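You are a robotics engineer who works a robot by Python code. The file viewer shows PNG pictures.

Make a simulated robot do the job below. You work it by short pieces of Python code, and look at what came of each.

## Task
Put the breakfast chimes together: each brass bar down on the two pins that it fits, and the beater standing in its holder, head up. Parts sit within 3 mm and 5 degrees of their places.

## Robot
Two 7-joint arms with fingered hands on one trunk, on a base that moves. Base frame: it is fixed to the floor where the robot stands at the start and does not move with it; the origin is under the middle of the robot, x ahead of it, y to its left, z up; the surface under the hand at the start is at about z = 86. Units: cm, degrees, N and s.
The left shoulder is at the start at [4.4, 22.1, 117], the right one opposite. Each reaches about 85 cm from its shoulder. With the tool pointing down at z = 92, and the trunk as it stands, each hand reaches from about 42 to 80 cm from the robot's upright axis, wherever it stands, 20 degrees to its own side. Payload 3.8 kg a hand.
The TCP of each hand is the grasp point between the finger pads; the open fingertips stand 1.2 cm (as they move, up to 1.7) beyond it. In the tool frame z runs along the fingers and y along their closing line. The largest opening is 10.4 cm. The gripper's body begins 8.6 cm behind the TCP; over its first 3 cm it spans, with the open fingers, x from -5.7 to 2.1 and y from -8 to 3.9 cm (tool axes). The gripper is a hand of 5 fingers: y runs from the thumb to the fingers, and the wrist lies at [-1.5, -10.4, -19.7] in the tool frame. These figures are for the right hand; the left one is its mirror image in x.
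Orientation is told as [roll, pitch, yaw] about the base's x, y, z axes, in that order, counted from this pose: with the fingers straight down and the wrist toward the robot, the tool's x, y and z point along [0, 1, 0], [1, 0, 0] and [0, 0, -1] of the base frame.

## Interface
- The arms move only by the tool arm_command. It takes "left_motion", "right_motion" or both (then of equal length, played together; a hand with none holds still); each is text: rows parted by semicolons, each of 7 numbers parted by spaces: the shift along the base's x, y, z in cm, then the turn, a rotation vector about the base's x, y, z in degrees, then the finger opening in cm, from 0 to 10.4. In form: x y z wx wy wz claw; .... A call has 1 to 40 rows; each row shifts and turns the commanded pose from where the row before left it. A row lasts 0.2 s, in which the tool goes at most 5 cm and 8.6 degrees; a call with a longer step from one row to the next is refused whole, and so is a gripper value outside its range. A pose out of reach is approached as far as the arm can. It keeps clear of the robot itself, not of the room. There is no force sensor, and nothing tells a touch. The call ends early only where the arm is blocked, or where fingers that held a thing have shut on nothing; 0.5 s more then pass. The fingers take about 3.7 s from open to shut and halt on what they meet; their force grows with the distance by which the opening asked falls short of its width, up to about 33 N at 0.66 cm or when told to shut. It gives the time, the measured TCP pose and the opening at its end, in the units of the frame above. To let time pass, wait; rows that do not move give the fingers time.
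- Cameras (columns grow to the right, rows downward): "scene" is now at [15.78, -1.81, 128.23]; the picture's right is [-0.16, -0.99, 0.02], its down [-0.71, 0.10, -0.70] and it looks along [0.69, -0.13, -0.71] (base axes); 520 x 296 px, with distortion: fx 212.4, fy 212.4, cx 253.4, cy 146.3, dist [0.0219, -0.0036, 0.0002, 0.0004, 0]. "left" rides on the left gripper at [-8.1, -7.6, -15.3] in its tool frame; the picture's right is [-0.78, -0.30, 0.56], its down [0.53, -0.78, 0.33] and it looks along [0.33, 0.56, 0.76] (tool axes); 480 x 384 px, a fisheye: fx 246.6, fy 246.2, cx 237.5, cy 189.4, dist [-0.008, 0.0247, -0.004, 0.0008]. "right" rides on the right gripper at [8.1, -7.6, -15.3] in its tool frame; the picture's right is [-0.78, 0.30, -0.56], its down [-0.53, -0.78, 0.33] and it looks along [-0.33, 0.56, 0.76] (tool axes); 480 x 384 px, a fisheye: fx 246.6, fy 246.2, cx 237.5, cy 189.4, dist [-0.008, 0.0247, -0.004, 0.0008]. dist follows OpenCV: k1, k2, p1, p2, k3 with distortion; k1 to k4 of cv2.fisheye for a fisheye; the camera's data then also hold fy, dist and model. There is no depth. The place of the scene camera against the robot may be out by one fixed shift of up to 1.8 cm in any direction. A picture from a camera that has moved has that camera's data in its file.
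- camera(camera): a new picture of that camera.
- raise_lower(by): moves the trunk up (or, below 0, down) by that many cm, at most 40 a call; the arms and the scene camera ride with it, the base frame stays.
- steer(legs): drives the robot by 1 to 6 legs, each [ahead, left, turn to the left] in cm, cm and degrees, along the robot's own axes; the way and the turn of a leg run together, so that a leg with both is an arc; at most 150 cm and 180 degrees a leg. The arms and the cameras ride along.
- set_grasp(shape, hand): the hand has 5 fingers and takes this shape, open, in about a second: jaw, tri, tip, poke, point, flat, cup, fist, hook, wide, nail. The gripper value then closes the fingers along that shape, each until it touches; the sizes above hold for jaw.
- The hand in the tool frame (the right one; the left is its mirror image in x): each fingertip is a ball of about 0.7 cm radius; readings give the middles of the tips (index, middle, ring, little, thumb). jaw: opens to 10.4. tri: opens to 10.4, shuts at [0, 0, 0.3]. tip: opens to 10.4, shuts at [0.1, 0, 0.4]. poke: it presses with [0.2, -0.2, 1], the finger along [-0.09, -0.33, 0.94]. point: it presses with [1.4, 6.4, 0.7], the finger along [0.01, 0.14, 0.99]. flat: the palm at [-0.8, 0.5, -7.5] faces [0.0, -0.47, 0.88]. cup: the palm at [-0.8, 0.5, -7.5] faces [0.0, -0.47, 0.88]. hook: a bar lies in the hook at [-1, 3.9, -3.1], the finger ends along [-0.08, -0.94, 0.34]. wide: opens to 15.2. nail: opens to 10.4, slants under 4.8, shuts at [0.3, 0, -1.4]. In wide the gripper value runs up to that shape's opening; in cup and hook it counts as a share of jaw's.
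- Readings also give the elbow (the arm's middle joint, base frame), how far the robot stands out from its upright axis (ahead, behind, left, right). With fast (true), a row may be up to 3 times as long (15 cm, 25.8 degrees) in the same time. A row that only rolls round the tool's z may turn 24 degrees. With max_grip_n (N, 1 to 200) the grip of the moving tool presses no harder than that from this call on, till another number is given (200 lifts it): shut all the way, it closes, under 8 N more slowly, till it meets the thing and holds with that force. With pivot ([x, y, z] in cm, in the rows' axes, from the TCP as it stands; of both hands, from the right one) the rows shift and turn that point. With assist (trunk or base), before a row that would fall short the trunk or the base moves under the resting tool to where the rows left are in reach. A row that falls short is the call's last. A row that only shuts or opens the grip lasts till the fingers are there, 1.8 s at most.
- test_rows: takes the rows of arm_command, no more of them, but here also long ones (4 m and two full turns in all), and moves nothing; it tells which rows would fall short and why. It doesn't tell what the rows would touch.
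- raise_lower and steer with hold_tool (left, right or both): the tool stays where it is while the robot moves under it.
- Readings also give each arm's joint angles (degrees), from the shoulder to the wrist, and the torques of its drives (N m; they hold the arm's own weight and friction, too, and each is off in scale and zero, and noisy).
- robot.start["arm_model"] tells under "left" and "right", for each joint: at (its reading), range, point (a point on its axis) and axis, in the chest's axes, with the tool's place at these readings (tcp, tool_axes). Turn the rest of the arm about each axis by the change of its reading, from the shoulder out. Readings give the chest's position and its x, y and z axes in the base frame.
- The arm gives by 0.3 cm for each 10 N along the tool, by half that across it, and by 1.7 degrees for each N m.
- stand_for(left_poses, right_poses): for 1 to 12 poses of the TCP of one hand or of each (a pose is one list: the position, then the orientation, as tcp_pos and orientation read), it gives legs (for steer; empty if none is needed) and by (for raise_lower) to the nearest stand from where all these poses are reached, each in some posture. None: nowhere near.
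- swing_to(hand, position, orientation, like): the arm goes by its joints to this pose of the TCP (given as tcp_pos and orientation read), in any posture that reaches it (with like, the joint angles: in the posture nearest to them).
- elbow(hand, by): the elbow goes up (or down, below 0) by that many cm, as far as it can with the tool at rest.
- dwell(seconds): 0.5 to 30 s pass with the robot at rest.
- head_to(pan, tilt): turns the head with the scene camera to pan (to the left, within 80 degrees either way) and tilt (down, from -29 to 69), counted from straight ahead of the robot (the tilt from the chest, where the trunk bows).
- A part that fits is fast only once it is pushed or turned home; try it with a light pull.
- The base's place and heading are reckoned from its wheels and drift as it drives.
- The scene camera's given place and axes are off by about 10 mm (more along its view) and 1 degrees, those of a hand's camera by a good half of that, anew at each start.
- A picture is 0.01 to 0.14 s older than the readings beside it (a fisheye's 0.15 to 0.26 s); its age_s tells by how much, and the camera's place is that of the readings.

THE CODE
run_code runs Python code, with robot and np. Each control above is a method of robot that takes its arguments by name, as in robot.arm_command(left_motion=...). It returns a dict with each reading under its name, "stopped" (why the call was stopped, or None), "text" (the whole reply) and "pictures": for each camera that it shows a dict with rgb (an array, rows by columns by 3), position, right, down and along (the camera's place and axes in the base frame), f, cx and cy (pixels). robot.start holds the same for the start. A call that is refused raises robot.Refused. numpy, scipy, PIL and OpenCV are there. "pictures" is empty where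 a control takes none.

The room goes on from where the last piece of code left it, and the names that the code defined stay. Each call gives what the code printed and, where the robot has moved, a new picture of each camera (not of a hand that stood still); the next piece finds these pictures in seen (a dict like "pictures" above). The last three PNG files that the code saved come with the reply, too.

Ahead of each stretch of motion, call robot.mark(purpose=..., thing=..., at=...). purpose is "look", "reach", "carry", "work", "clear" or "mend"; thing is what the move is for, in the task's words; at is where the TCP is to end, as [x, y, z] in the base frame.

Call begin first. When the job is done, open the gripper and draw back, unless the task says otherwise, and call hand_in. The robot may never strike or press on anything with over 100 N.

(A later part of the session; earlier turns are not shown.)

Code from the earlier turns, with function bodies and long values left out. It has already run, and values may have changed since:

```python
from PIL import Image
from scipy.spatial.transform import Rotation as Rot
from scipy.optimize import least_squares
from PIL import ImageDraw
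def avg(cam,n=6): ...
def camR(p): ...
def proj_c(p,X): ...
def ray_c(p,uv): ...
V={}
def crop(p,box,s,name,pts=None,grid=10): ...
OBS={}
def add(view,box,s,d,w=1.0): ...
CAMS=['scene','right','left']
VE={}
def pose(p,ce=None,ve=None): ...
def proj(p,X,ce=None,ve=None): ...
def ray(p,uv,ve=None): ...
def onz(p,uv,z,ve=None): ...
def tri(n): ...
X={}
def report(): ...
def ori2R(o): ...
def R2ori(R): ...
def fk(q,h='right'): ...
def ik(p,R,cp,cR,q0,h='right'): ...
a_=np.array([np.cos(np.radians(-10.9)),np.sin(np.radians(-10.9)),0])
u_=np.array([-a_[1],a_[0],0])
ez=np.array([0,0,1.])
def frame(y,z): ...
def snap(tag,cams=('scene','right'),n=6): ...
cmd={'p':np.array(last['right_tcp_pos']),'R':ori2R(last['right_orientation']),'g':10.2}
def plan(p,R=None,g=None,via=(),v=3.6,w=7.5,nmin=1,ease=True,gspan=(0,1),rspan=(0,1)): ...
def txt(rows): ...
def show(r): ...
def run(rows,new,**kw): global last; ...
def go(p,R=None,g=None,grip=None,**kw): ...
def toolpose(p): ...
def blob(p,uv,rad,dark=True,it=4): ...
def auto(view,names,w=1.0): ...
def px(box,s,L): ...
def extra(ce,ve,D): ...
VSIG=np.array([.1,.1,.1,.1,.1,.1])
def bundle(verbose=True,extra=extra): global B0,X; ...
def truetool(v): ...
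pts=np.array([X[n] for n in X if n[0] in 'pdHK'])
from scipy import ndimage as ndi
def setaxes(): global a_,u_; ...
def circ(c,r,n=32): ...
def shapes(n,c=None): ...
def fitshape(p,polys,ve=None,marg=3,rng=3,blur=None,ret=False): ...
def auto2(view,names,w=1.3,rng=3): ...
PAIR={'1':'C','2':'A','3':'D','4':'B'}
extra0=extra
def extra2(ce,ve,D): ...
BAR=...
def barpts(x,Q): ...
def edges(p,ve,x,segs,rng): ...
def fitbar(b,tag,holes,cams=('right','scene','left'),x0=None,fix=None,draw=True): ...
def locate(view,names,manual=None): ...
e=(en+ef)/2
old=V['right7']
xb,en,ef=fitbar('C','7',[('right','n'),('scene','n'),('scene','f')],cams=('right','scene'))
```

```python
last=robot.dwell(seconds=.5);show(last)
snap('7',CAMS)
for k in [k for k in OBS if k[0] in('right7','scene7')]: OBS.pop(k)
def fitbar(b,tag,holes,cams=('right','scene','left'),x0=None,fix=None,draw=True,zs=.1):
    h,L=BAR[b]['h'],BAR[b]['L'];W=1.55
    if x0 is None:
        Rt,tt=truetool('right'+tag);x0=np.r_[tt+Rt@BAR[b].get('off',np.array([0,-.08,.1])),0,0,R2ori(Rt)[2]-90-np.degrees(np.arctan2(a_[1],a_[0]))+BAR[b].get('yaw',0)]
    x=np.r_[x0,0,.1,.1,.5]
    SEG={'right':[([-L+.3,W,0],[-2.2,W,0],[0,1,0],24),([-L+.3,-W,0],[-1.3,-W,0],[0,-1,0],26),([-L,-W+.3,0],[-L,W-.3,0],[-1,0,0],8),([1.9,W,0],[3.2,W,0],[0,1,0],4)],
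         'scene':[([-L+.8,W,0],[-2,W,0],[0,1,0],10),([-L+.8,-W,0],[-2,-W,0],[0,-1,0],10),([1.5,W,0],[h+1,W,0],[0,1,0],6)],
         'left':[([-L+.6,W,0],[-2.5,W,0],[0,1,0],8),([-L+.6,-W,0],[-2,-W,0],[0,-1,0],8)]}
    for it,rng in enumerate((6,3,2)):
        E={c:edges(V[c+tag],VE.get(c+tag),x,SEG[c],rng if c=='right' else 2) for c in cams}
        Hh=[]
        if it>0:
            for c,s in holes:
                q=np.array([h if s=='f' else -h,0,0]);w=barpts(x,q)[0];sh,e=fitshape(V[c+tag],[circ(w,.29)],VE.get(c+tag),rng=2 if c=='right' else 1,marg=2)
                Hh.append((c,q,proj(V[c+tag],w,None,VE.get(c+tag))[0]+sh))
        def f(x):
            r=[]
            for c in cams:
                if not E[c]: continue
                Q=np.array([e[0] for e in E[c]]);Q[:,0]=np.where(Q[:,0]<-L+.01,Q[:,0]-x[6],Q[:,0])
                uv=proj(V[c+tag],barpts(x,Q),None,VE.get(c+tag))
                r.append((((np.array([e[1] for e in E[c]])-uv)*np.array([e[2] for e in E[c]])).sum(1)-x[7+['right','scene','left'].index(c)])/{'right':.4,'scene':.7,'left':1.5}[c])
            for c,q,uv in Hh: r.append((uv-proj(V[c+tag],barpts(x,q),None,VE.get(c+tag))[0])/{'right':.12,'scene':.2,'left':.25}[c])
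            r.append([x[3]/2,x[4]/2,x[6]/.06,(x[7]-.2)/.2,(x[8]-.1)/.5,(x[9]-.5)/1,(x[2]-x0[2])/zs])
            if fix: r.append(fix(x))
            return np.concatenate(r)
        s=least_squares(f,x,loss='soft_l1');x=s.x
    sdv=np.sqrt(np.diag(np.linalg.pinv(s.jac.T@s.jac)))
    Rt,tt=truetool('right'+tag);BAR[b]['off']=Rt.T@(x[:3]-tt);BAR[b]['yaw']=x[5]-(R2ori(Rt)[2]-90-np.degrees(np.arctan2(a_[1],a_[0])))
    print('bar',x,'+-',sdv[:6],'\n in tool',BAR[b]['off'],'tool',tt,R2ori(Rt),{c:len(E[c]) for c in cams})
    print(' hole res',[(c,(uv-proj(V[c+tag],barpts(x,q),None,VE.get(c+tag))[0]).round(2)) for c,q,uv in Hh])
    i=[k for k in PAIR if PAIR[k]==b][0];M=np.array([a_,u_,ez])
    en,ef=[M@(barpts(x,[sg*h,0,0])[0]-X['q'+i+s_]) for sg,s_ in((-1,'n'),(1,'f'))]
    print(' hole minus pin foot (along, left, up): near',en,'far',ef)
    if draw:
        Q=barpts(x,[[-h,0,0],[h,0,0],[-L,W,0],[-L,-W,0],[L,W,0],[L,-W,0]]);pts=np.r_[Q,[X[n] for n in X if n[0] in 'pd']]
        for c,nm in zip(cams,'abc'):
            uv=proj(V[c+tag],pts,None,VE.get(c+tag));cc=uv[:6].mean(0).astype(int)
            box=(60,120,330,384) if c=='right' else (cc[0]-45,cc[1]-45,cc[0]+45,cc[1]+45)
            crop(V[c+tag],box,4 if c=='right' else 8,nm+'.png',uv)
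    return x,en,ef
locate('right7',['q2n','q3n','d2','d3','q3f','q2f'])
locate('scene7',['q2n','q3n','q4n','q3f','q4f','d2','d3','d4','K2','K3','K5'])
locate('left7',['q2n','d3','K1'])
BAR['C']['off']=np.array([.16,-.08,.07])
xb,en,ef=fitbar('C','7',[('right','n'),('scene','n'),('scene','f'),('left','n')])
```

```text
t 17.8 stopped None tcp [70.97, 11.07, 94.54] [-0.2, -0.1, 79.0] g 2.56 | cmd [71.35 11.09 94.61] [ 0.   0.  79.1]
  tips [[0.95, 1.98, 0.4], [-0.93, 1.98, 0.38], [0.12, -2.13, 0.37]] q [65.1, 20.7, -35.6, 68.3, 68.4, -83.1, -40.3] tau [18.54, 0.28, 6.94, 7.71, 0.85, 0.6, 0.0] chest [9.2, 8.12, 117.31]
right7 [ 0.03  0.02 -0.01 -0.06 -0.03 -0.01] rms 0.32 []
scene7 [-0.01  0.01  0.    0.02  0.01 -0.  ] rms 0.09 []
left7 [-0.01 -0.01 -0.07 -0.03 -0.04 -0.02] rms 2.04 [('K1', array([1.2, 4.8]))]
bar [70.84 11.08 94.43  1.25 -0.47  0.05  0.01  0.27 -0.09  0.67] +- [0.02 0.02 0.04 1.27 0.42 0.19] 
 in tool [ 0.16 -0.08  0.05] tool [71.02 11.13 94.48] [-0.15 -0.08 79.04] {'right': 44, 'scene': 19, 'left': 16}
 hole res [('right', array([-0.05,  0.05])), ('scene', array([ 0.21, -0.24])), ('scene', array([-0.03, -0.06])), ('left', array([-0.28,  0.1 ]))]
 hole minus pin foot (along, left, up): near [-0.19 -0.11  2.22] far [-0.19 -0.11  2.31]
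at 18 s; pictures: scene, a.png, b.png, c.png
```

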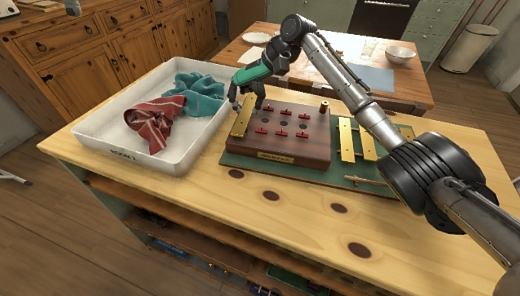

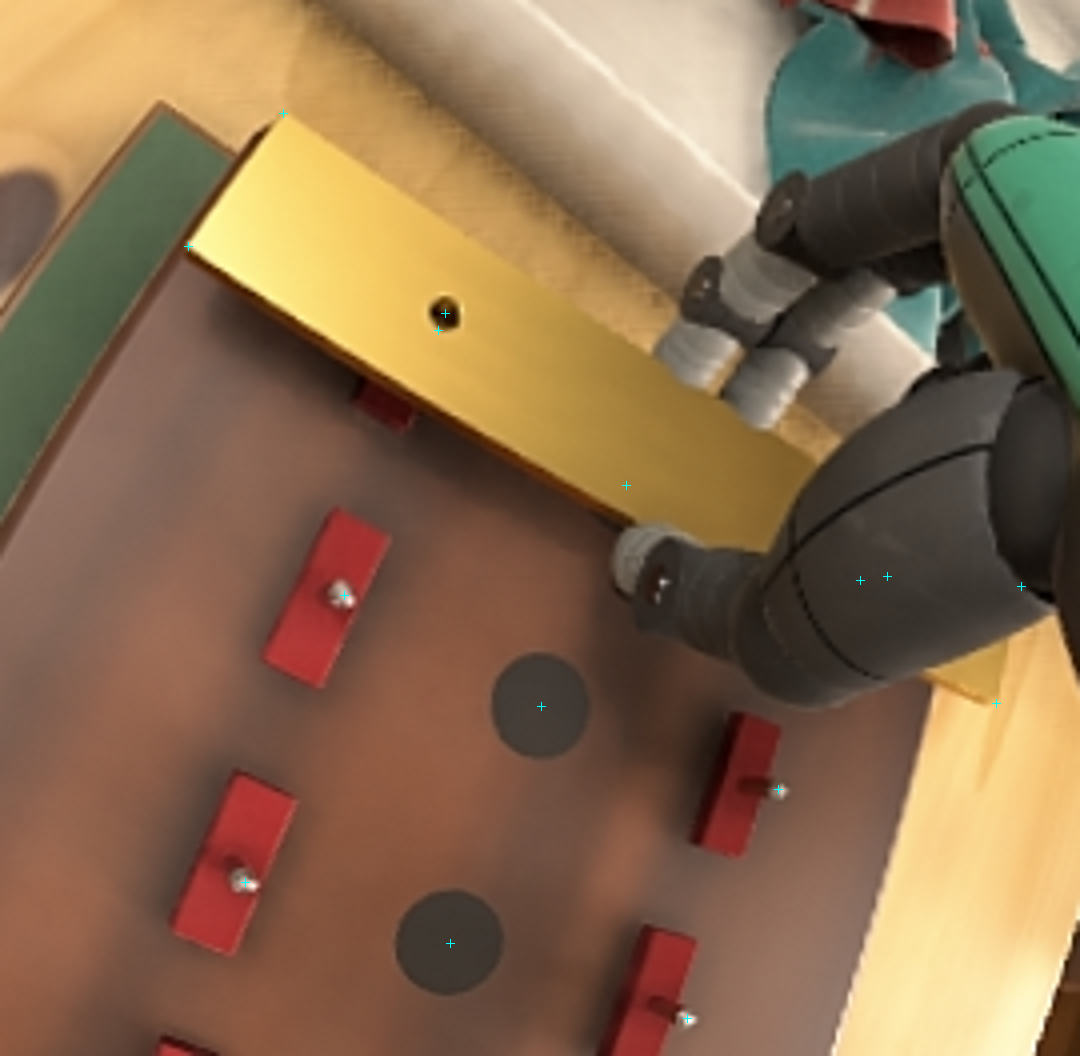

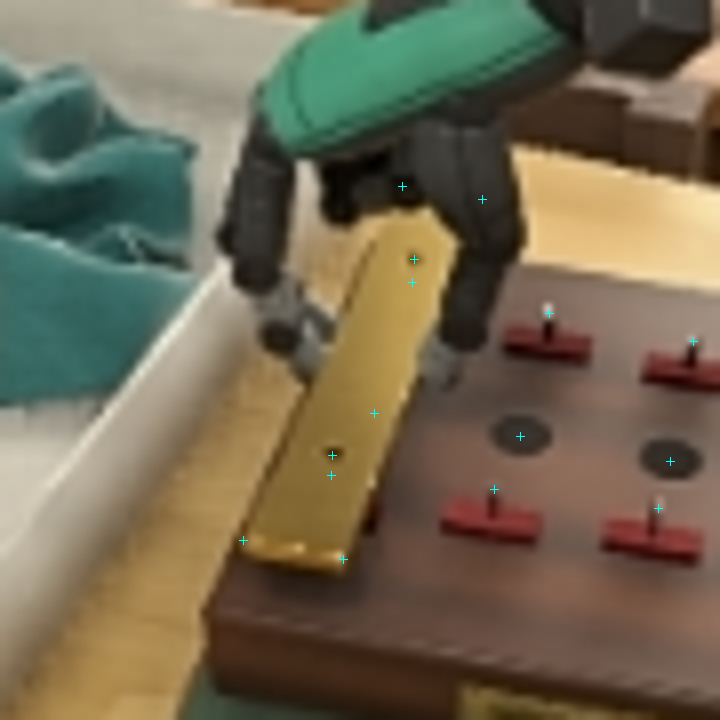

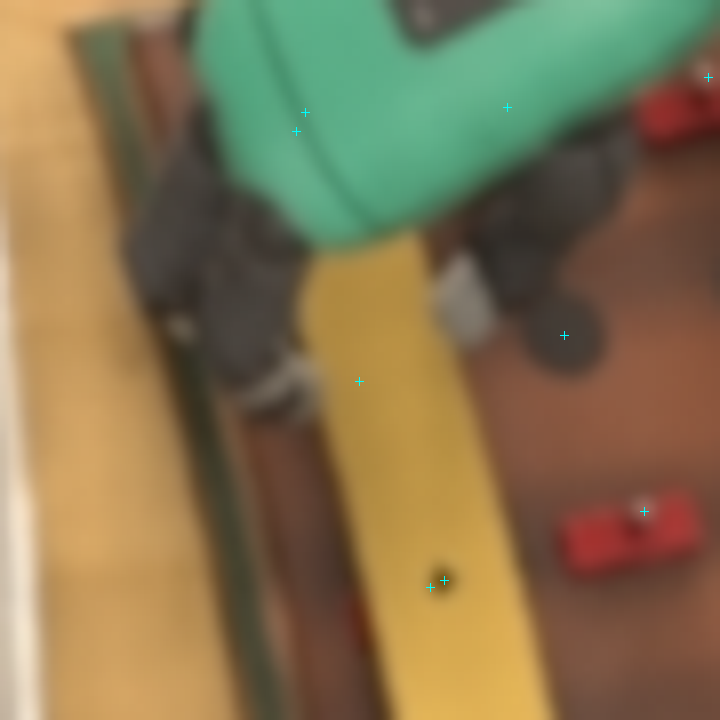

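```python
def gos(p,R=None,g=None,hold=2,grip=None,**kw):
    rows,new=plan(p,R,g,**kw);rows=np.r_[rows,[[0,0,0,0,0,0,new['g']]]*hold]
    return run(rows,new,**({} if grip is None else {'max_grip_n':grip}))
sd=bundle(False,extra2);setaxes()
xb,en,ef=fitbar('C','7',[('right','n'),('scene','n'),('scene','f'),('left','n')],draw=False)
print(X['d2'],X['q2n'],X['p2n'])
e=(en+ef)/2
r=gos(cmd['p']-a_*e[0]-u_*e[1]-ez*.2,nmin=2)
snap('8',CAMS)
locate('right8',['q2n','q3n','d2','d3','q3f','q2f'])
locate('scene8',['q2n','q3n','q4n','q3f','q4f','d2','d3','d4','K2','K3','K5'])
locate('left8',['q2n','d3'])
xb,en,ef=fitbar('C','8',[('right','n'),('scene','n'),('scene','f'),('left','n')])
```

```text
bar [70.87 11.07 94.44  1.16 -0.48  0.04  0.    0.27 -0.08  0.66] +- [0.02 0.02 0.04 1.26 0.41 0.19] 
 in tool [ 0.16 -0.08  0.04] tool [71.05 11.12 94.48] [-0.16 -0.09 79.02] {'right': 44, 'scene': 19, 'left': 16}
 hole res [('right', array([-0.05,  0.04])), ('scene', array([ 0.21, -0.24])), ('scene', array([-0.04, -0.05])), ('left', array([-0.31,  0.05]))]
 hole minus pin foot (along, left, up): near [-0.19 -0.12  2.22] far [-0.18 -0.12  2.31]
[70.03  6.05 91.62] [65.26  7.   92.17] [65.26  6.99 93.37]
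t 18.7 stopped None tcp [71.36, 11.08, 94.28] [-0.1, -0.1, 78.9] g 2.56 | cmd [71.55 11.17 94.41] [ 0.   0.  79.1]
  tips [[0.95, 1.98, 0.4], [-0.93, 1.98, 0.38], [0.12, -2.13, 0.37]] q [65.4, 20.3, -35.6, 67.2, 68.4, -82.9, -40.8] tau [19.05, -0.17, 6.82, 7.92, 0.85, 0.59, 0.02] chest [9.21, 8.11, 117.31]
right8 [-0.    0.04  0.03  0.01  0.01  0.  ] rms 0.24 []
scene8 [-0.01  0.   -0.    0.02  0.01  0.  ] rms 0.10 []
left8 [ 0.02 -0.01 -0.03 -0.01 -0.04  0.01] rms 0.01 []
bar [71.11 11.06 94.31  0.99 -0.64  0.03  0.    0.27 -0.1   0.64] +- [0.01 0.02 0.04 1.24 0.4  0.19] 
 in tool [ 0.16 -0.1   0.01] tool [71.29 11.12 94.32] [-0.12  0.03 79.1 ] {'right': 44, 'scene': 19, 'left': 16}
 hole res [('right', array([-0.03, -0.01])), ('scene', array([ 0.16, -0.09])), ('scene', array([ 0.09, -0.  ])), ('left', array([-0.41, -0.32]))]
 hole minus pin foot (along, left, up): near [ 0.04 -0.08  2.07] far [ 0.05 -0.08  2.19]
at 19 s; pictures: scene, a.png, b.png, c.png
```

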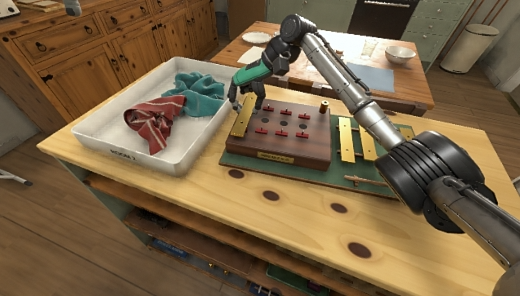

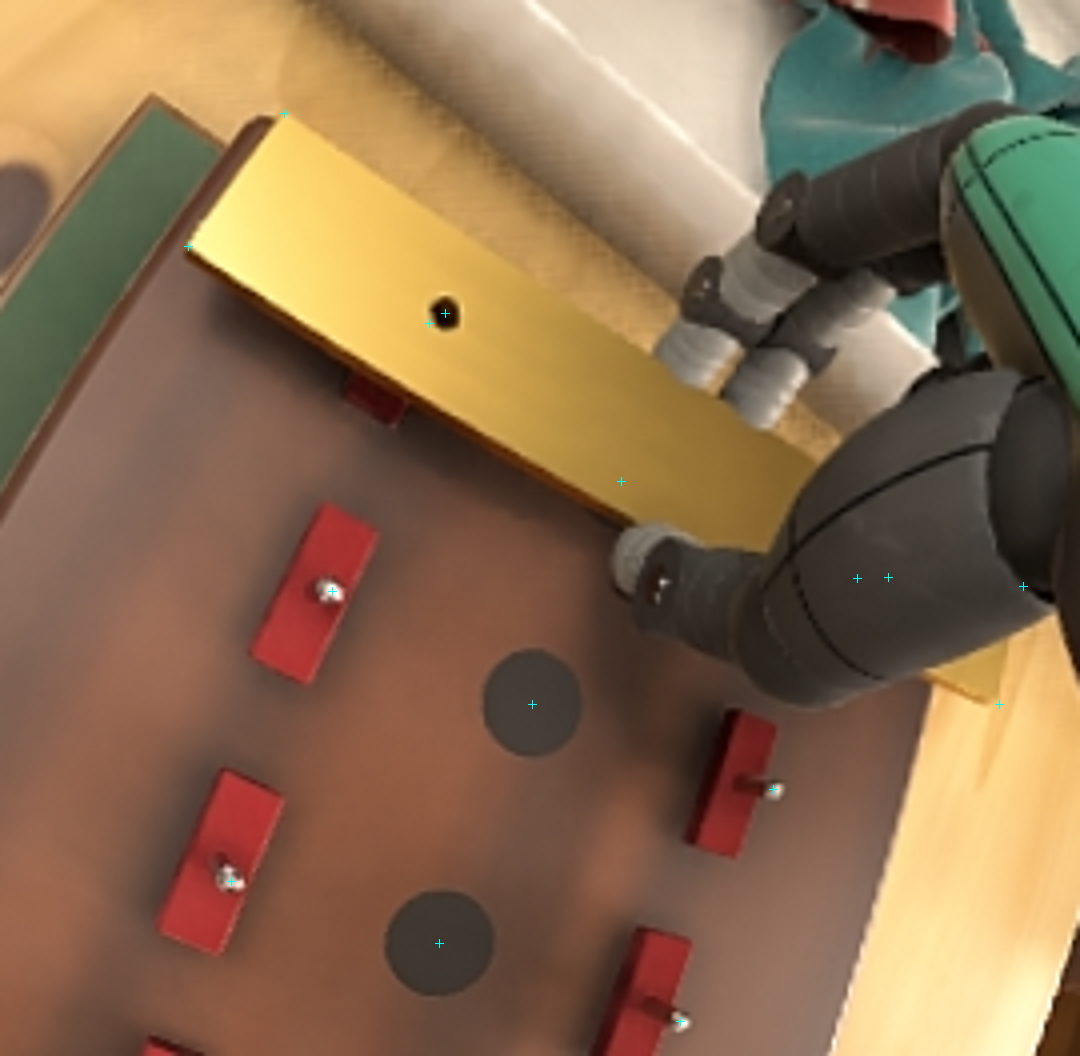

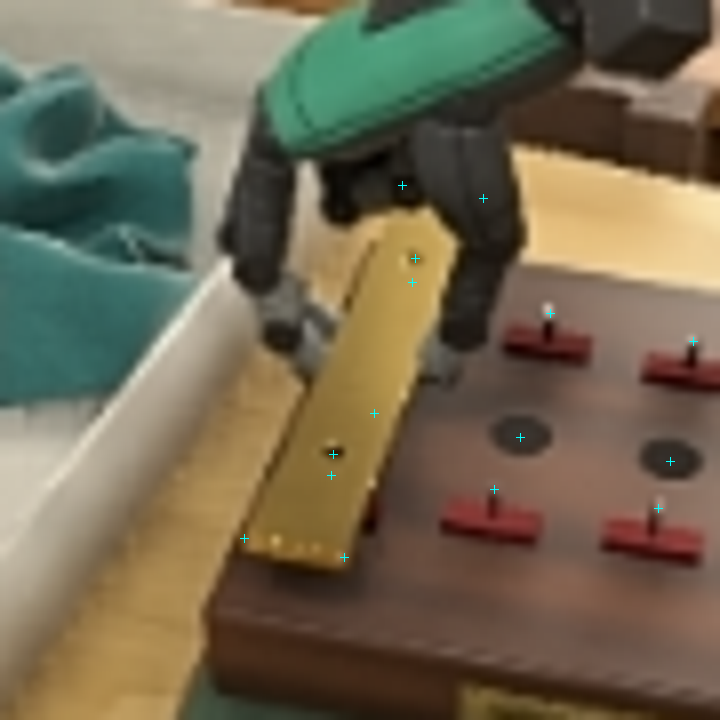

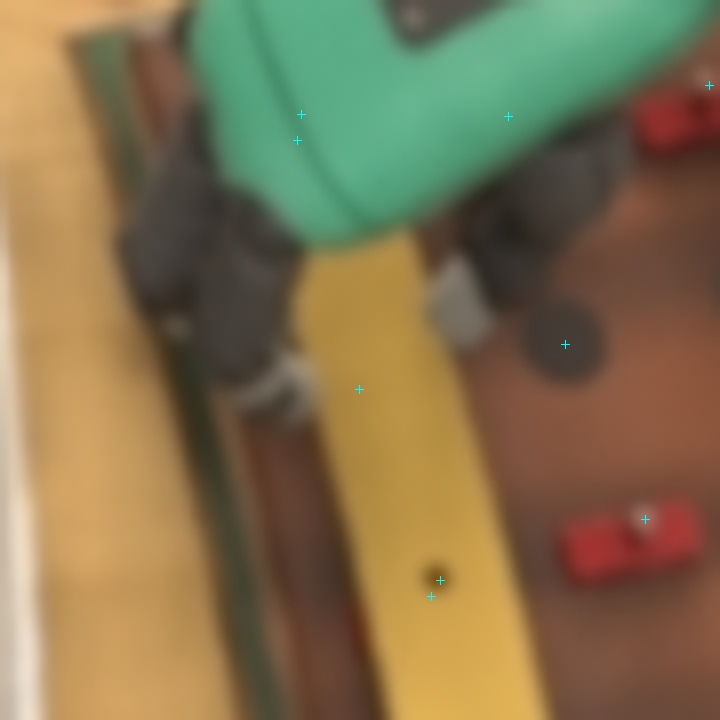

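```python
e=(en+ef)/2
p1=cmd['p']-a_*e[0]-u_*e[1]
r=gos(p1-ez*1.1,via=[p1-ez*.05],v=.3,ease=False)
snap('9',CAMS)
locate('right9',['q2n','q3n','d2','d3','q3f','q2f'])
locate('scene9',['q2n','q3n','q4n','q3f','q4f','d2','d3','d4','K2','K3','K5'])
locate('left9',['q2n','d3'])
xb,en,ef=fitbar('C','9',[('right','n')],draw=False)
crop(V['right9'],(60,120,330,384),4,'a.png');crop(V['scene9'],(205,70,295,160),9,'b.png')
```

```text
t 20.0 stopped None tcp [71.2, 11.12, 93.14] [-0.2, -0.1, 79.0] g 2.57 | cmd [71.52 11.26 93.31] [ 0.   0.  79.1]
  tips [[0.95, 1.98, 0.4], [-0.93, 1.98, 0.38], [0.12, -2.13, 0.37]] q [64.2, 20.3, -35.8, 67.4, 68.0, -81.9, -41.2] tau [18.43, -0.53, 6.65, 7.48, 0.92, 0.57, 0.01] chest [9.2, 8.11, 117.31]
right9 [ 0.07 -0.03 -0.03 -0.12 -0.08  0.02] rms 0.21 []
scene9 [-0.01  0.    0.    0.01  0.01 -0.  ] rms 0.10 []
left9 [ 0.02 -0.02 -0.02 -0.02 -0.04  0.02] rms 0.03 []
bar [70.95 11.22 93.18  1.59  0.28  0.15 -0.03  0.21  0.12  0.6 ] +- [0.02 0.04 0.09 1.27 0.68 0.34] 
 in tool [ 0.2  -0.08  0.1 ] tool [71.17 11.26 93.28] [-0.1  -0.11 79.01] {'right': 61, 'scene': 26, 'left': 16}
 hole res [('right', array([-0.06,  0.09]))]
 hole minus pin foot (along, left, up): near [-0.14  0.04  1.04] far [-0.13  0.06  0.98]
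at 20 s; pictures: scene, right, a.png, b.png
```

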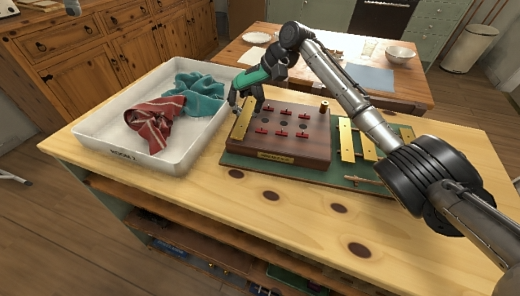

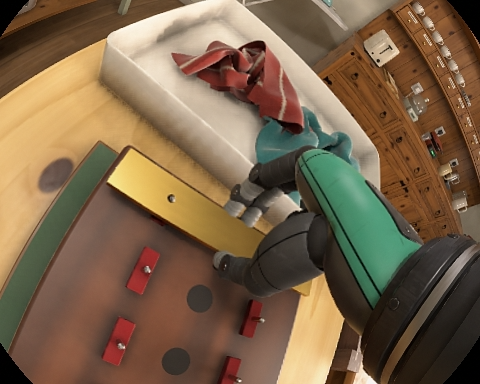

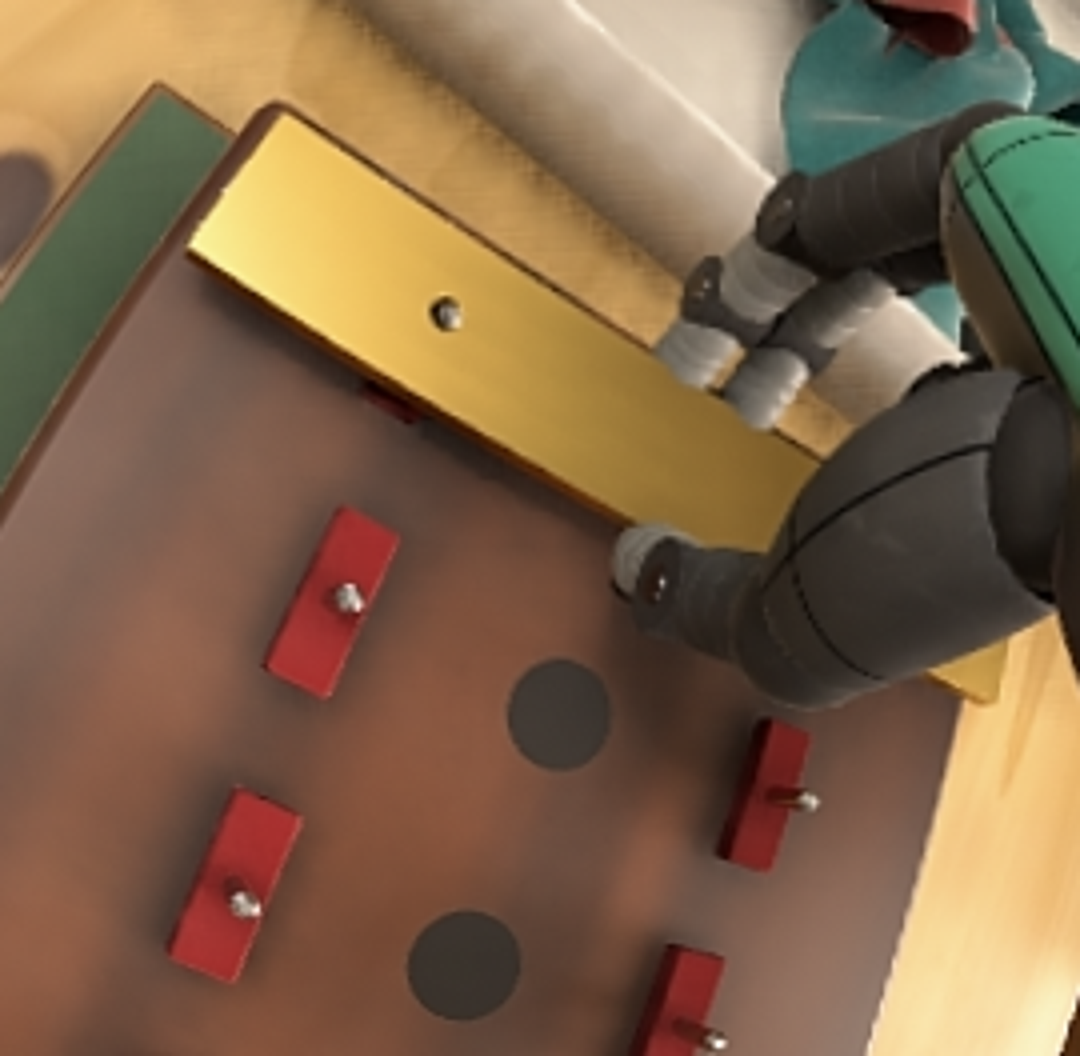

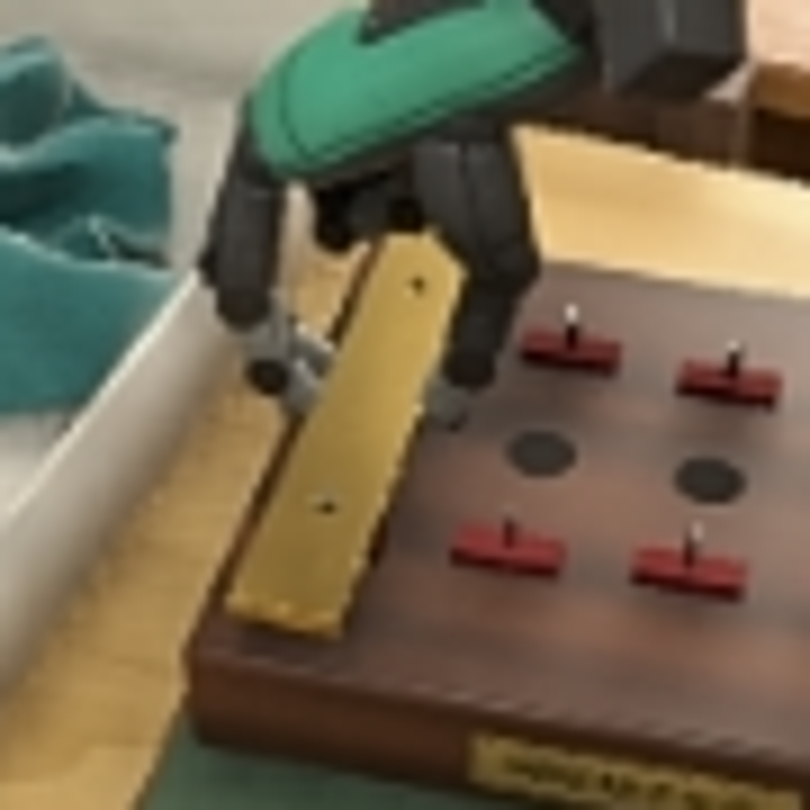

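```python
r=gos(cmd['p']-ez*.52+a_*.05,v=.3,ease=False,hold=1)
robot.mark(purpose='clear',thing='longest brass bar',at=(cmd['p']+[0,0,3]).round(1).tolist())
r=run(np.array([[0,0,0,0,0,0,3.9]]),{'g':3.9})
snap('10')
crop(V['right10'],(60,120,330,384),4,'a.png');crop(V['scene10'],(205,70,295,160),9,'b.png')
```

```text
t 20.9 stopped None tcp [71.31, 11.16, 92.77] [-0.2, -0.2, 79.0] g 2.57 | cmd [71.57 11.25 92.79] [ 0.   0.  79.1]
  tips [[0.95, 1.98, 0.4], [-0.95, 2.0, 0.26], [0.12, -2.13, 0.37]] q [63.9, 20.3, -35.9, 67.2, 67.9, -81.4, -41.6] tau [17.1, -0.27, 5.32, 6.2, 0.56, 0.42, -0.08] chest [9.17, 8.11, 117.31]
t 22.4 stopped None tcp [71.3, 11.18, 92.72] [-0.2, -0.1, 79.0] g 4.15 | cmd [71.57 11.25 92.79] [ 0.   0.  79.1]
  tips [[0.75, 2.67, 0.41], [-0.77, 2.58, 0.4], [-0.01, -2.86, 0.28]] q [63.9, 20.2, -35.9, 67.0, 67.9, -81.4, -41.7] tau [15.53, 0.6, 5.01, 5.76, 0.29, 0.32, -0.06] chest [9.02, 8.22, 117.34]
at 22 s; pictures: scene, right, a.png, b.png
```

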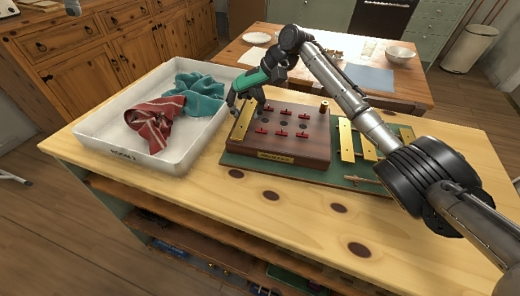

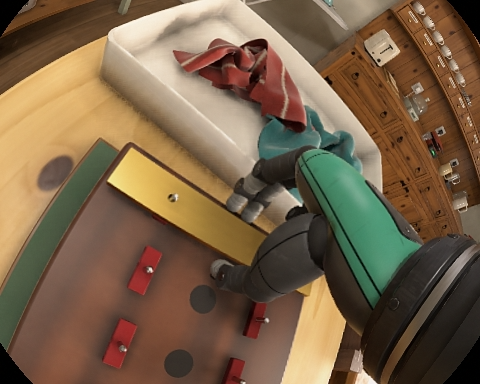

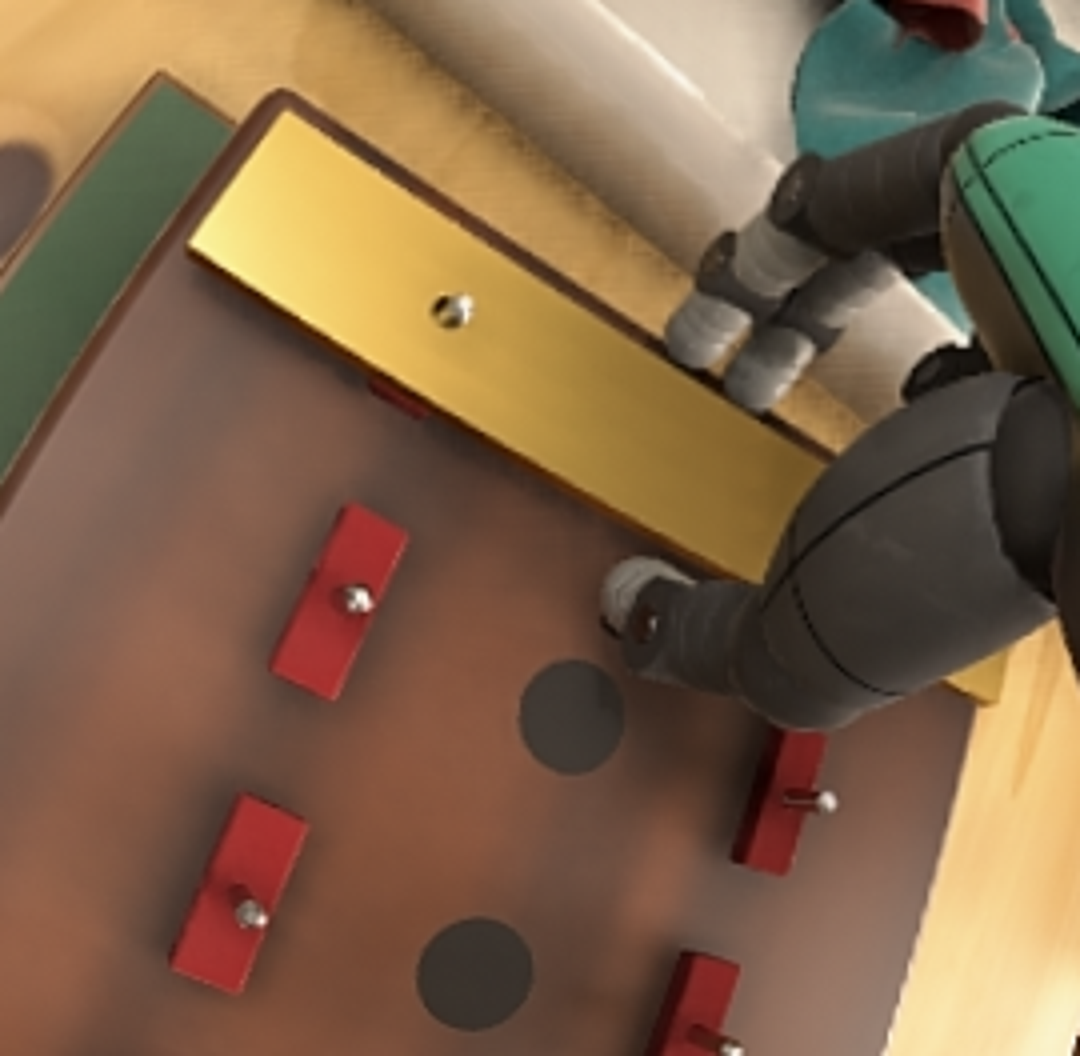

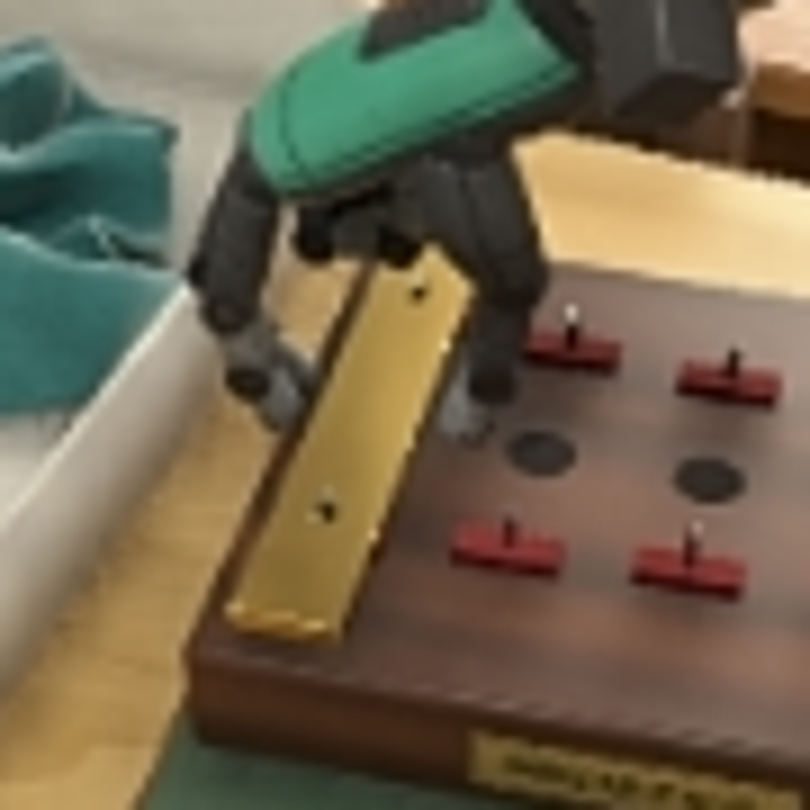

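```python
cA=(X['Af']+X['An'])/2
def tri2(L):
    A=np.zeros((3,3));b=np.zeros(3)
    for v,uv in L:
        t,d=ray(V[v],uv,VE.get(v));d=d[0];M=np.eye(3)-np.outer(d,d);A+=M;b+=M@t
    x=np.linalg.solve(A,b);return x,[np.linalg.norm(proj(V[v],x,None,VE.get(v))[0]-uv).round(2) for v,uv in L]
c,e=tri2([('right3',px((0,0),3,(531,210))),('right1',px((55,80),7,(733,1170))),('scene1',px((210,85),6,(700,518))),('right2',px((20,10),5,(742,418)))]);print(c,e,(c-cA)@u_)
q=onz(V['scene1'],px((210,85),6,[(724,440),(722,300),(719,160)]),91.4,VE['scene1']);print((q-cA)@u_)
locate('right10',['q2n','q3n','d2','d3']);locate('scene10',['q2n','q3n','q4n','q3f','q4f','d2','d3','d4','K2','K3','K5'])
Rt,tt=truetool('right10')
for a,b in [((716,266),(243,381)),((792,186),(226,318))]:
    c,e=tri2([('right10',px((60,120),4,a)),('scene10',px((205,70),9,b))]);print(Rt.T@(c-tt),e)
for uv,xx in [((188,272),-1),((203,300),.9),((220,345),.9),((224,382),.9)]:
    t,d=ray(V['scene10'],px((205,70),9,uv),VE['scene10']);t=Rt.T@(t-tt);d=Rt.T@d[0];print(t+d*(xx-t[0])/d[0])
```

```text
[56.29 -9.16 87.81] [np.float64(0.38), np.float64(0.38), np.float64(0.24), np.float64(0.46)] 4.968013053899608
[5.03 5.01 5.05]
right10 [-0.    0.03 -0.   -0.06 -0.12 -0.07] rms 0.27 []
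scene10 [-0.    0.01  0.01  0.02  0.01  0.01] rms 0.11 []
[ 1.51  3.55 -0.95] [np.float64(0.98), np.float64(0.3)]
[ 1.95  3.85 -3.62] [np.float64(0.74), np.float64(0.21)]
[-1.    5.99 -2.81]
[ 0.9   4.87 -3.29]
[ 0.9   4.46 -1.75]
[ 0.9   4.43 -0.37]
at 22 s; pictures: none, as the robot has not moved
```

```python
snap('10',('left',));locate('left10',['q2n','d3'])
def gridimg(view,tag,box,s,name,xx):
    Rt,tt=truetool('right'+tag);p=V[view]
    im=Image.fromarray(p['rgb']).crop(box).resize(((box[2]-box[0])*s,(box[3]-box[1])*s),Image.BICUBIC).point(lambda v:255*(v/255)**.7);d=ImageDraw.Draw(im)
    def L(Q,col):
        uv=(proj(p,np.array(Q,float)@Rt.T+tt,None,VE[view])+.5-box[:2])*s;d.line([tuple(a) for a in uv],fill=col)
    for y in range(2,8): L([[xx,y,1],[xx,y,-6]],(255,0,0) if y==5 else (0,255,255))
    for z in range(-6,2): L([[xx,2,z],[xx,7,z]],(255,0,0) if z==-3 else (0,255,255))
    return im
A=[gridimg('scene10','10',(218,80,258,125),18,'',-.9),gridimg('scene9','9',(218,80,258,125),18,'',-.9)]
Image.fromarray(np.hstack([np.array(i) for i in A])).save('a.png')
A=[gridimg('left10','10',(385,135,435,190),14,'',-.9),gridimg('left9','9',(385,135,435,190),14,'',-.9)]
Image.fromarray(np.hstack([np.array(i) for i in A])).save('b.png')
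```

```text
left10 [ 0.    0.05 -0.02  0.04 -0.01 -0.06] rms 0.07 []
at 22 s; pictures: a.png, b.png
```

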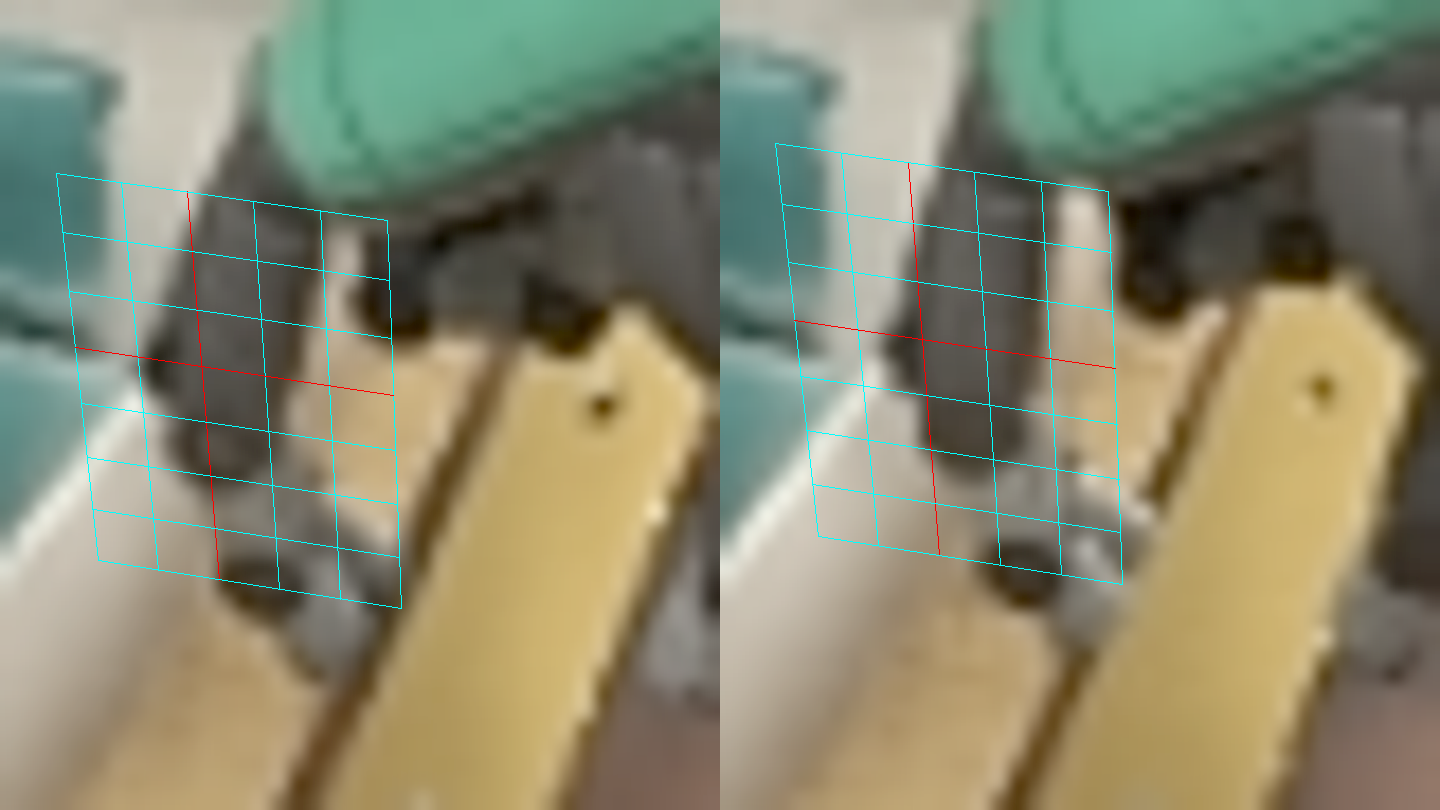

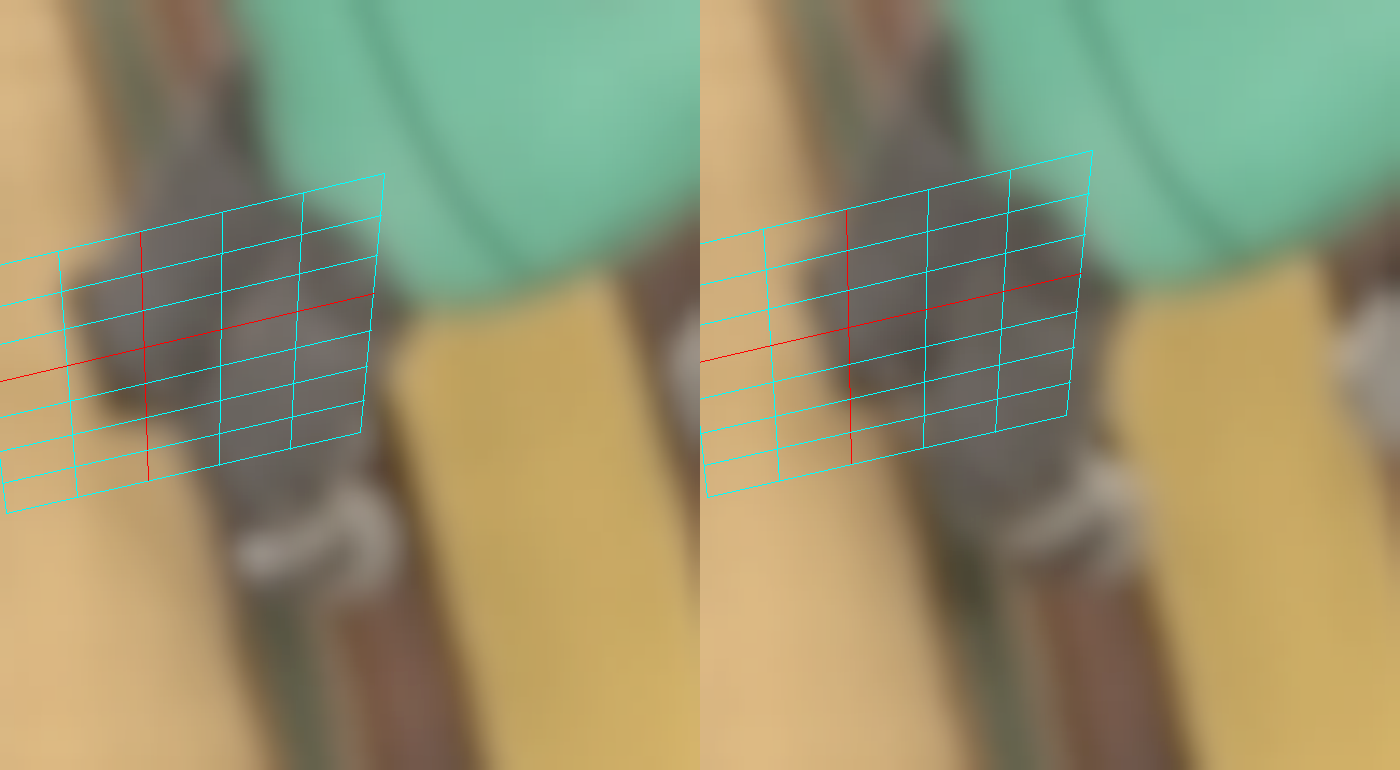

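```python
cB=(X['Bf']+X['Bn'])/2
robot.mark(purpose='reach',thing='shortest brass bar',at=[round(cB[0],1),round(cB[1],1),88.7])
p0=cmd['p'].copy();hv=np.r_[cB[:2],90.6]+a_*.1
r=gos(hv,via=[p0+[0,0,4.5],np.r_[hv[:2],97.2]],v=4.2,hold=1)
snap('11')
locate('right11',['q4n','q4f','d3','d4','K3','K5','Dn','Df','An'])
locate('scene11',['q2n','q3n','q4n','q3f','q4f','d2','d3','d4','K2','K3','K5'])
Rt,tt=truetool('right11');print(tt,'bar in tool',Rt.T@(cB-tt))
pts=np.array([X[n] for n in X if n[0]!='C'])
crop(V['right11'],(20,60,330,384),4,'a.png',proj(V['right11'],pts,None,VE['right11']))
crop(V['scene11'],(210,85,410,185),7,'b.png')
```

```text
t 23.4 stopped stopped in row 3 (right hand): the held thing left the tool; the commanded pose is now the measured one tcp [70.94, 8.84, 96.04] [-0.2, -0.2, 78.9] g 3.78 | cmd [ 66.65 -22.    90.6 ] [ 0.   0.  79.1]
  tips [[0.94, 2.7, 0.43], [-0.89, 2.74, 0.33], [-0.06, -2.73, 0.28]] q [64.9, 23.4, -33.8, 71.0, 69.7, -85.5, -40.2] tau [17.39, -0.15, 5.9, 6.05, 0.65, 0.38, -0.09] chest [9.06, 8.17, 117.34]
numpy/_core/fromnumeric.py:3860: RuntimeWarning: Mean of empty slice.
  return _methods._mean(a, axis=axis, dtype=dtype,
numpy/_core/_methods.py:144: RuntimeWarning: invalid value encountered in scalar divide
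  ret = ret.dtype.type(ret / rcount)
Traceback (most recent call last):
  File "code29", line 7, in <module>
    locate('right11',['q4n','q4f','d3','d4','K3','K5','Dn','Df','An'])
    ~~~~~~^^^^^^^^^^^^^^^^^^^^^^^^^^^^^^^^^^^^^^^^^^^^^^^^^^^^^^^^^^^^
  File "code21", line 8, in locate
    if n[0]=='K': uv=blob(p,uv,2.3*p['f']/np.linalg.norm(X[n]-p['position'])+1);w=.5
                     ~~~~^^^^^^^^^^^^^^^^^^^^^^^^^^^^^^^^^^^^^^^^^^^^^^^^^^^^^^
  File "code14", line 8, in blob
    a=(bg-w) if dark else (w-bg);mx=a[m].max();wt=np.clip((a/mx-.25)/.45,0,1)*m
                                    ~~~~~~~~^^
ValueError: zero-size array to reduction operation maximum which has no identity
at 23 s; pictures: scene, right
```

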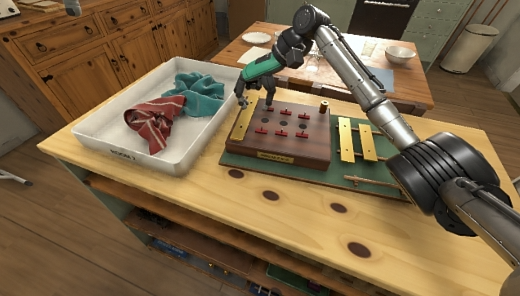

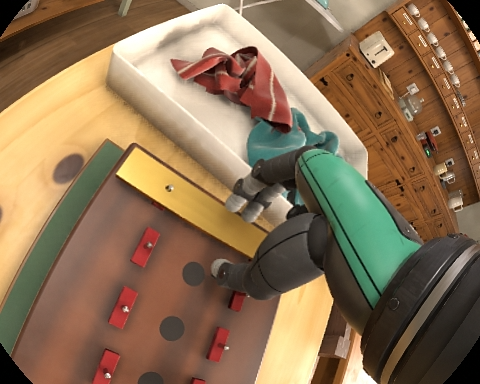

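```python
class Stop(Exception): pass
def run(rows,new,**kw):
    global last
    r=robot.arm_command(right_motion=txt(rows),**kw);cmd.update(new);last=r
    if r['stopped']:
        cmd['p']=np.array(r['right_tcp_pos']);cmd['R']=ori2R(r['right_orientation']);show(r);raise Stop(r['stopped'])
    show(r);return r
cmd['p']=np.array(last['right_tcp_pos']);cmd['R']=ori2R([-0.1,-0.1,79.0])
Rb=ori2R([0,0,79.0])
r=gos(hv,Rb,via=[np.r_[hv[:2],97.5]+u_*1],v=4.2,hold=1)
snap('11')
locate('right11',['q4n','q4f','d3','d4','K3','K5','Dn','Df','An'])
locate('scene11',['q2n','q3n','q4n','q3f','q4f','d2','d3','d4','K2','K3','K5'])
Rt,tt=truetool('right11');print(tt,'bar in tool',Rt.T@(cB-tt))
pts=np.array([X[n] for n in X if n[0]!='C'])
crop(V['right11'],(20,60,330,384),4,'a.png',proj(V['right11'],pts,None,VE['right11']))
crop(V['scene11'],(210,85,410,185),7,'b.png')
```

```text
t 26.1 stopped None tcp [66.68, -21.91, 90.63] [-0.1, -0.2, 79.0] g 3.81 | cmd [ 66.65 -22.    90.6 ] [ 0.  0. 79.]
  tips [[0.94, 2.7, 0.43], [-0.89, 2.74, 0.33], [-0.06, -2.73, 0.28]] q [39.2, 54.2, -10.7, 74.7, 88.3, -92.2, -68.3] tau [10.97, 6.89, 7.13, 5.4, 0.84, 0.28, -0.07] chest [9.05, 8.2, 117.34]
right11 [ 0.05 -0.02 -0.06  0.13 -0.06  0.06] rms 1.71 [('K5', array([-6.8,  2.4]))]
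scene11 [-0.01  0.01  0.01  0.01  0.01  0.01] rms 0.10 []
[ 66.68 -21.86  90.74] bar in tool [ 0.11 -0.14  2.09]
at 26 s; pictures: scene, right, a.png, b.png
```

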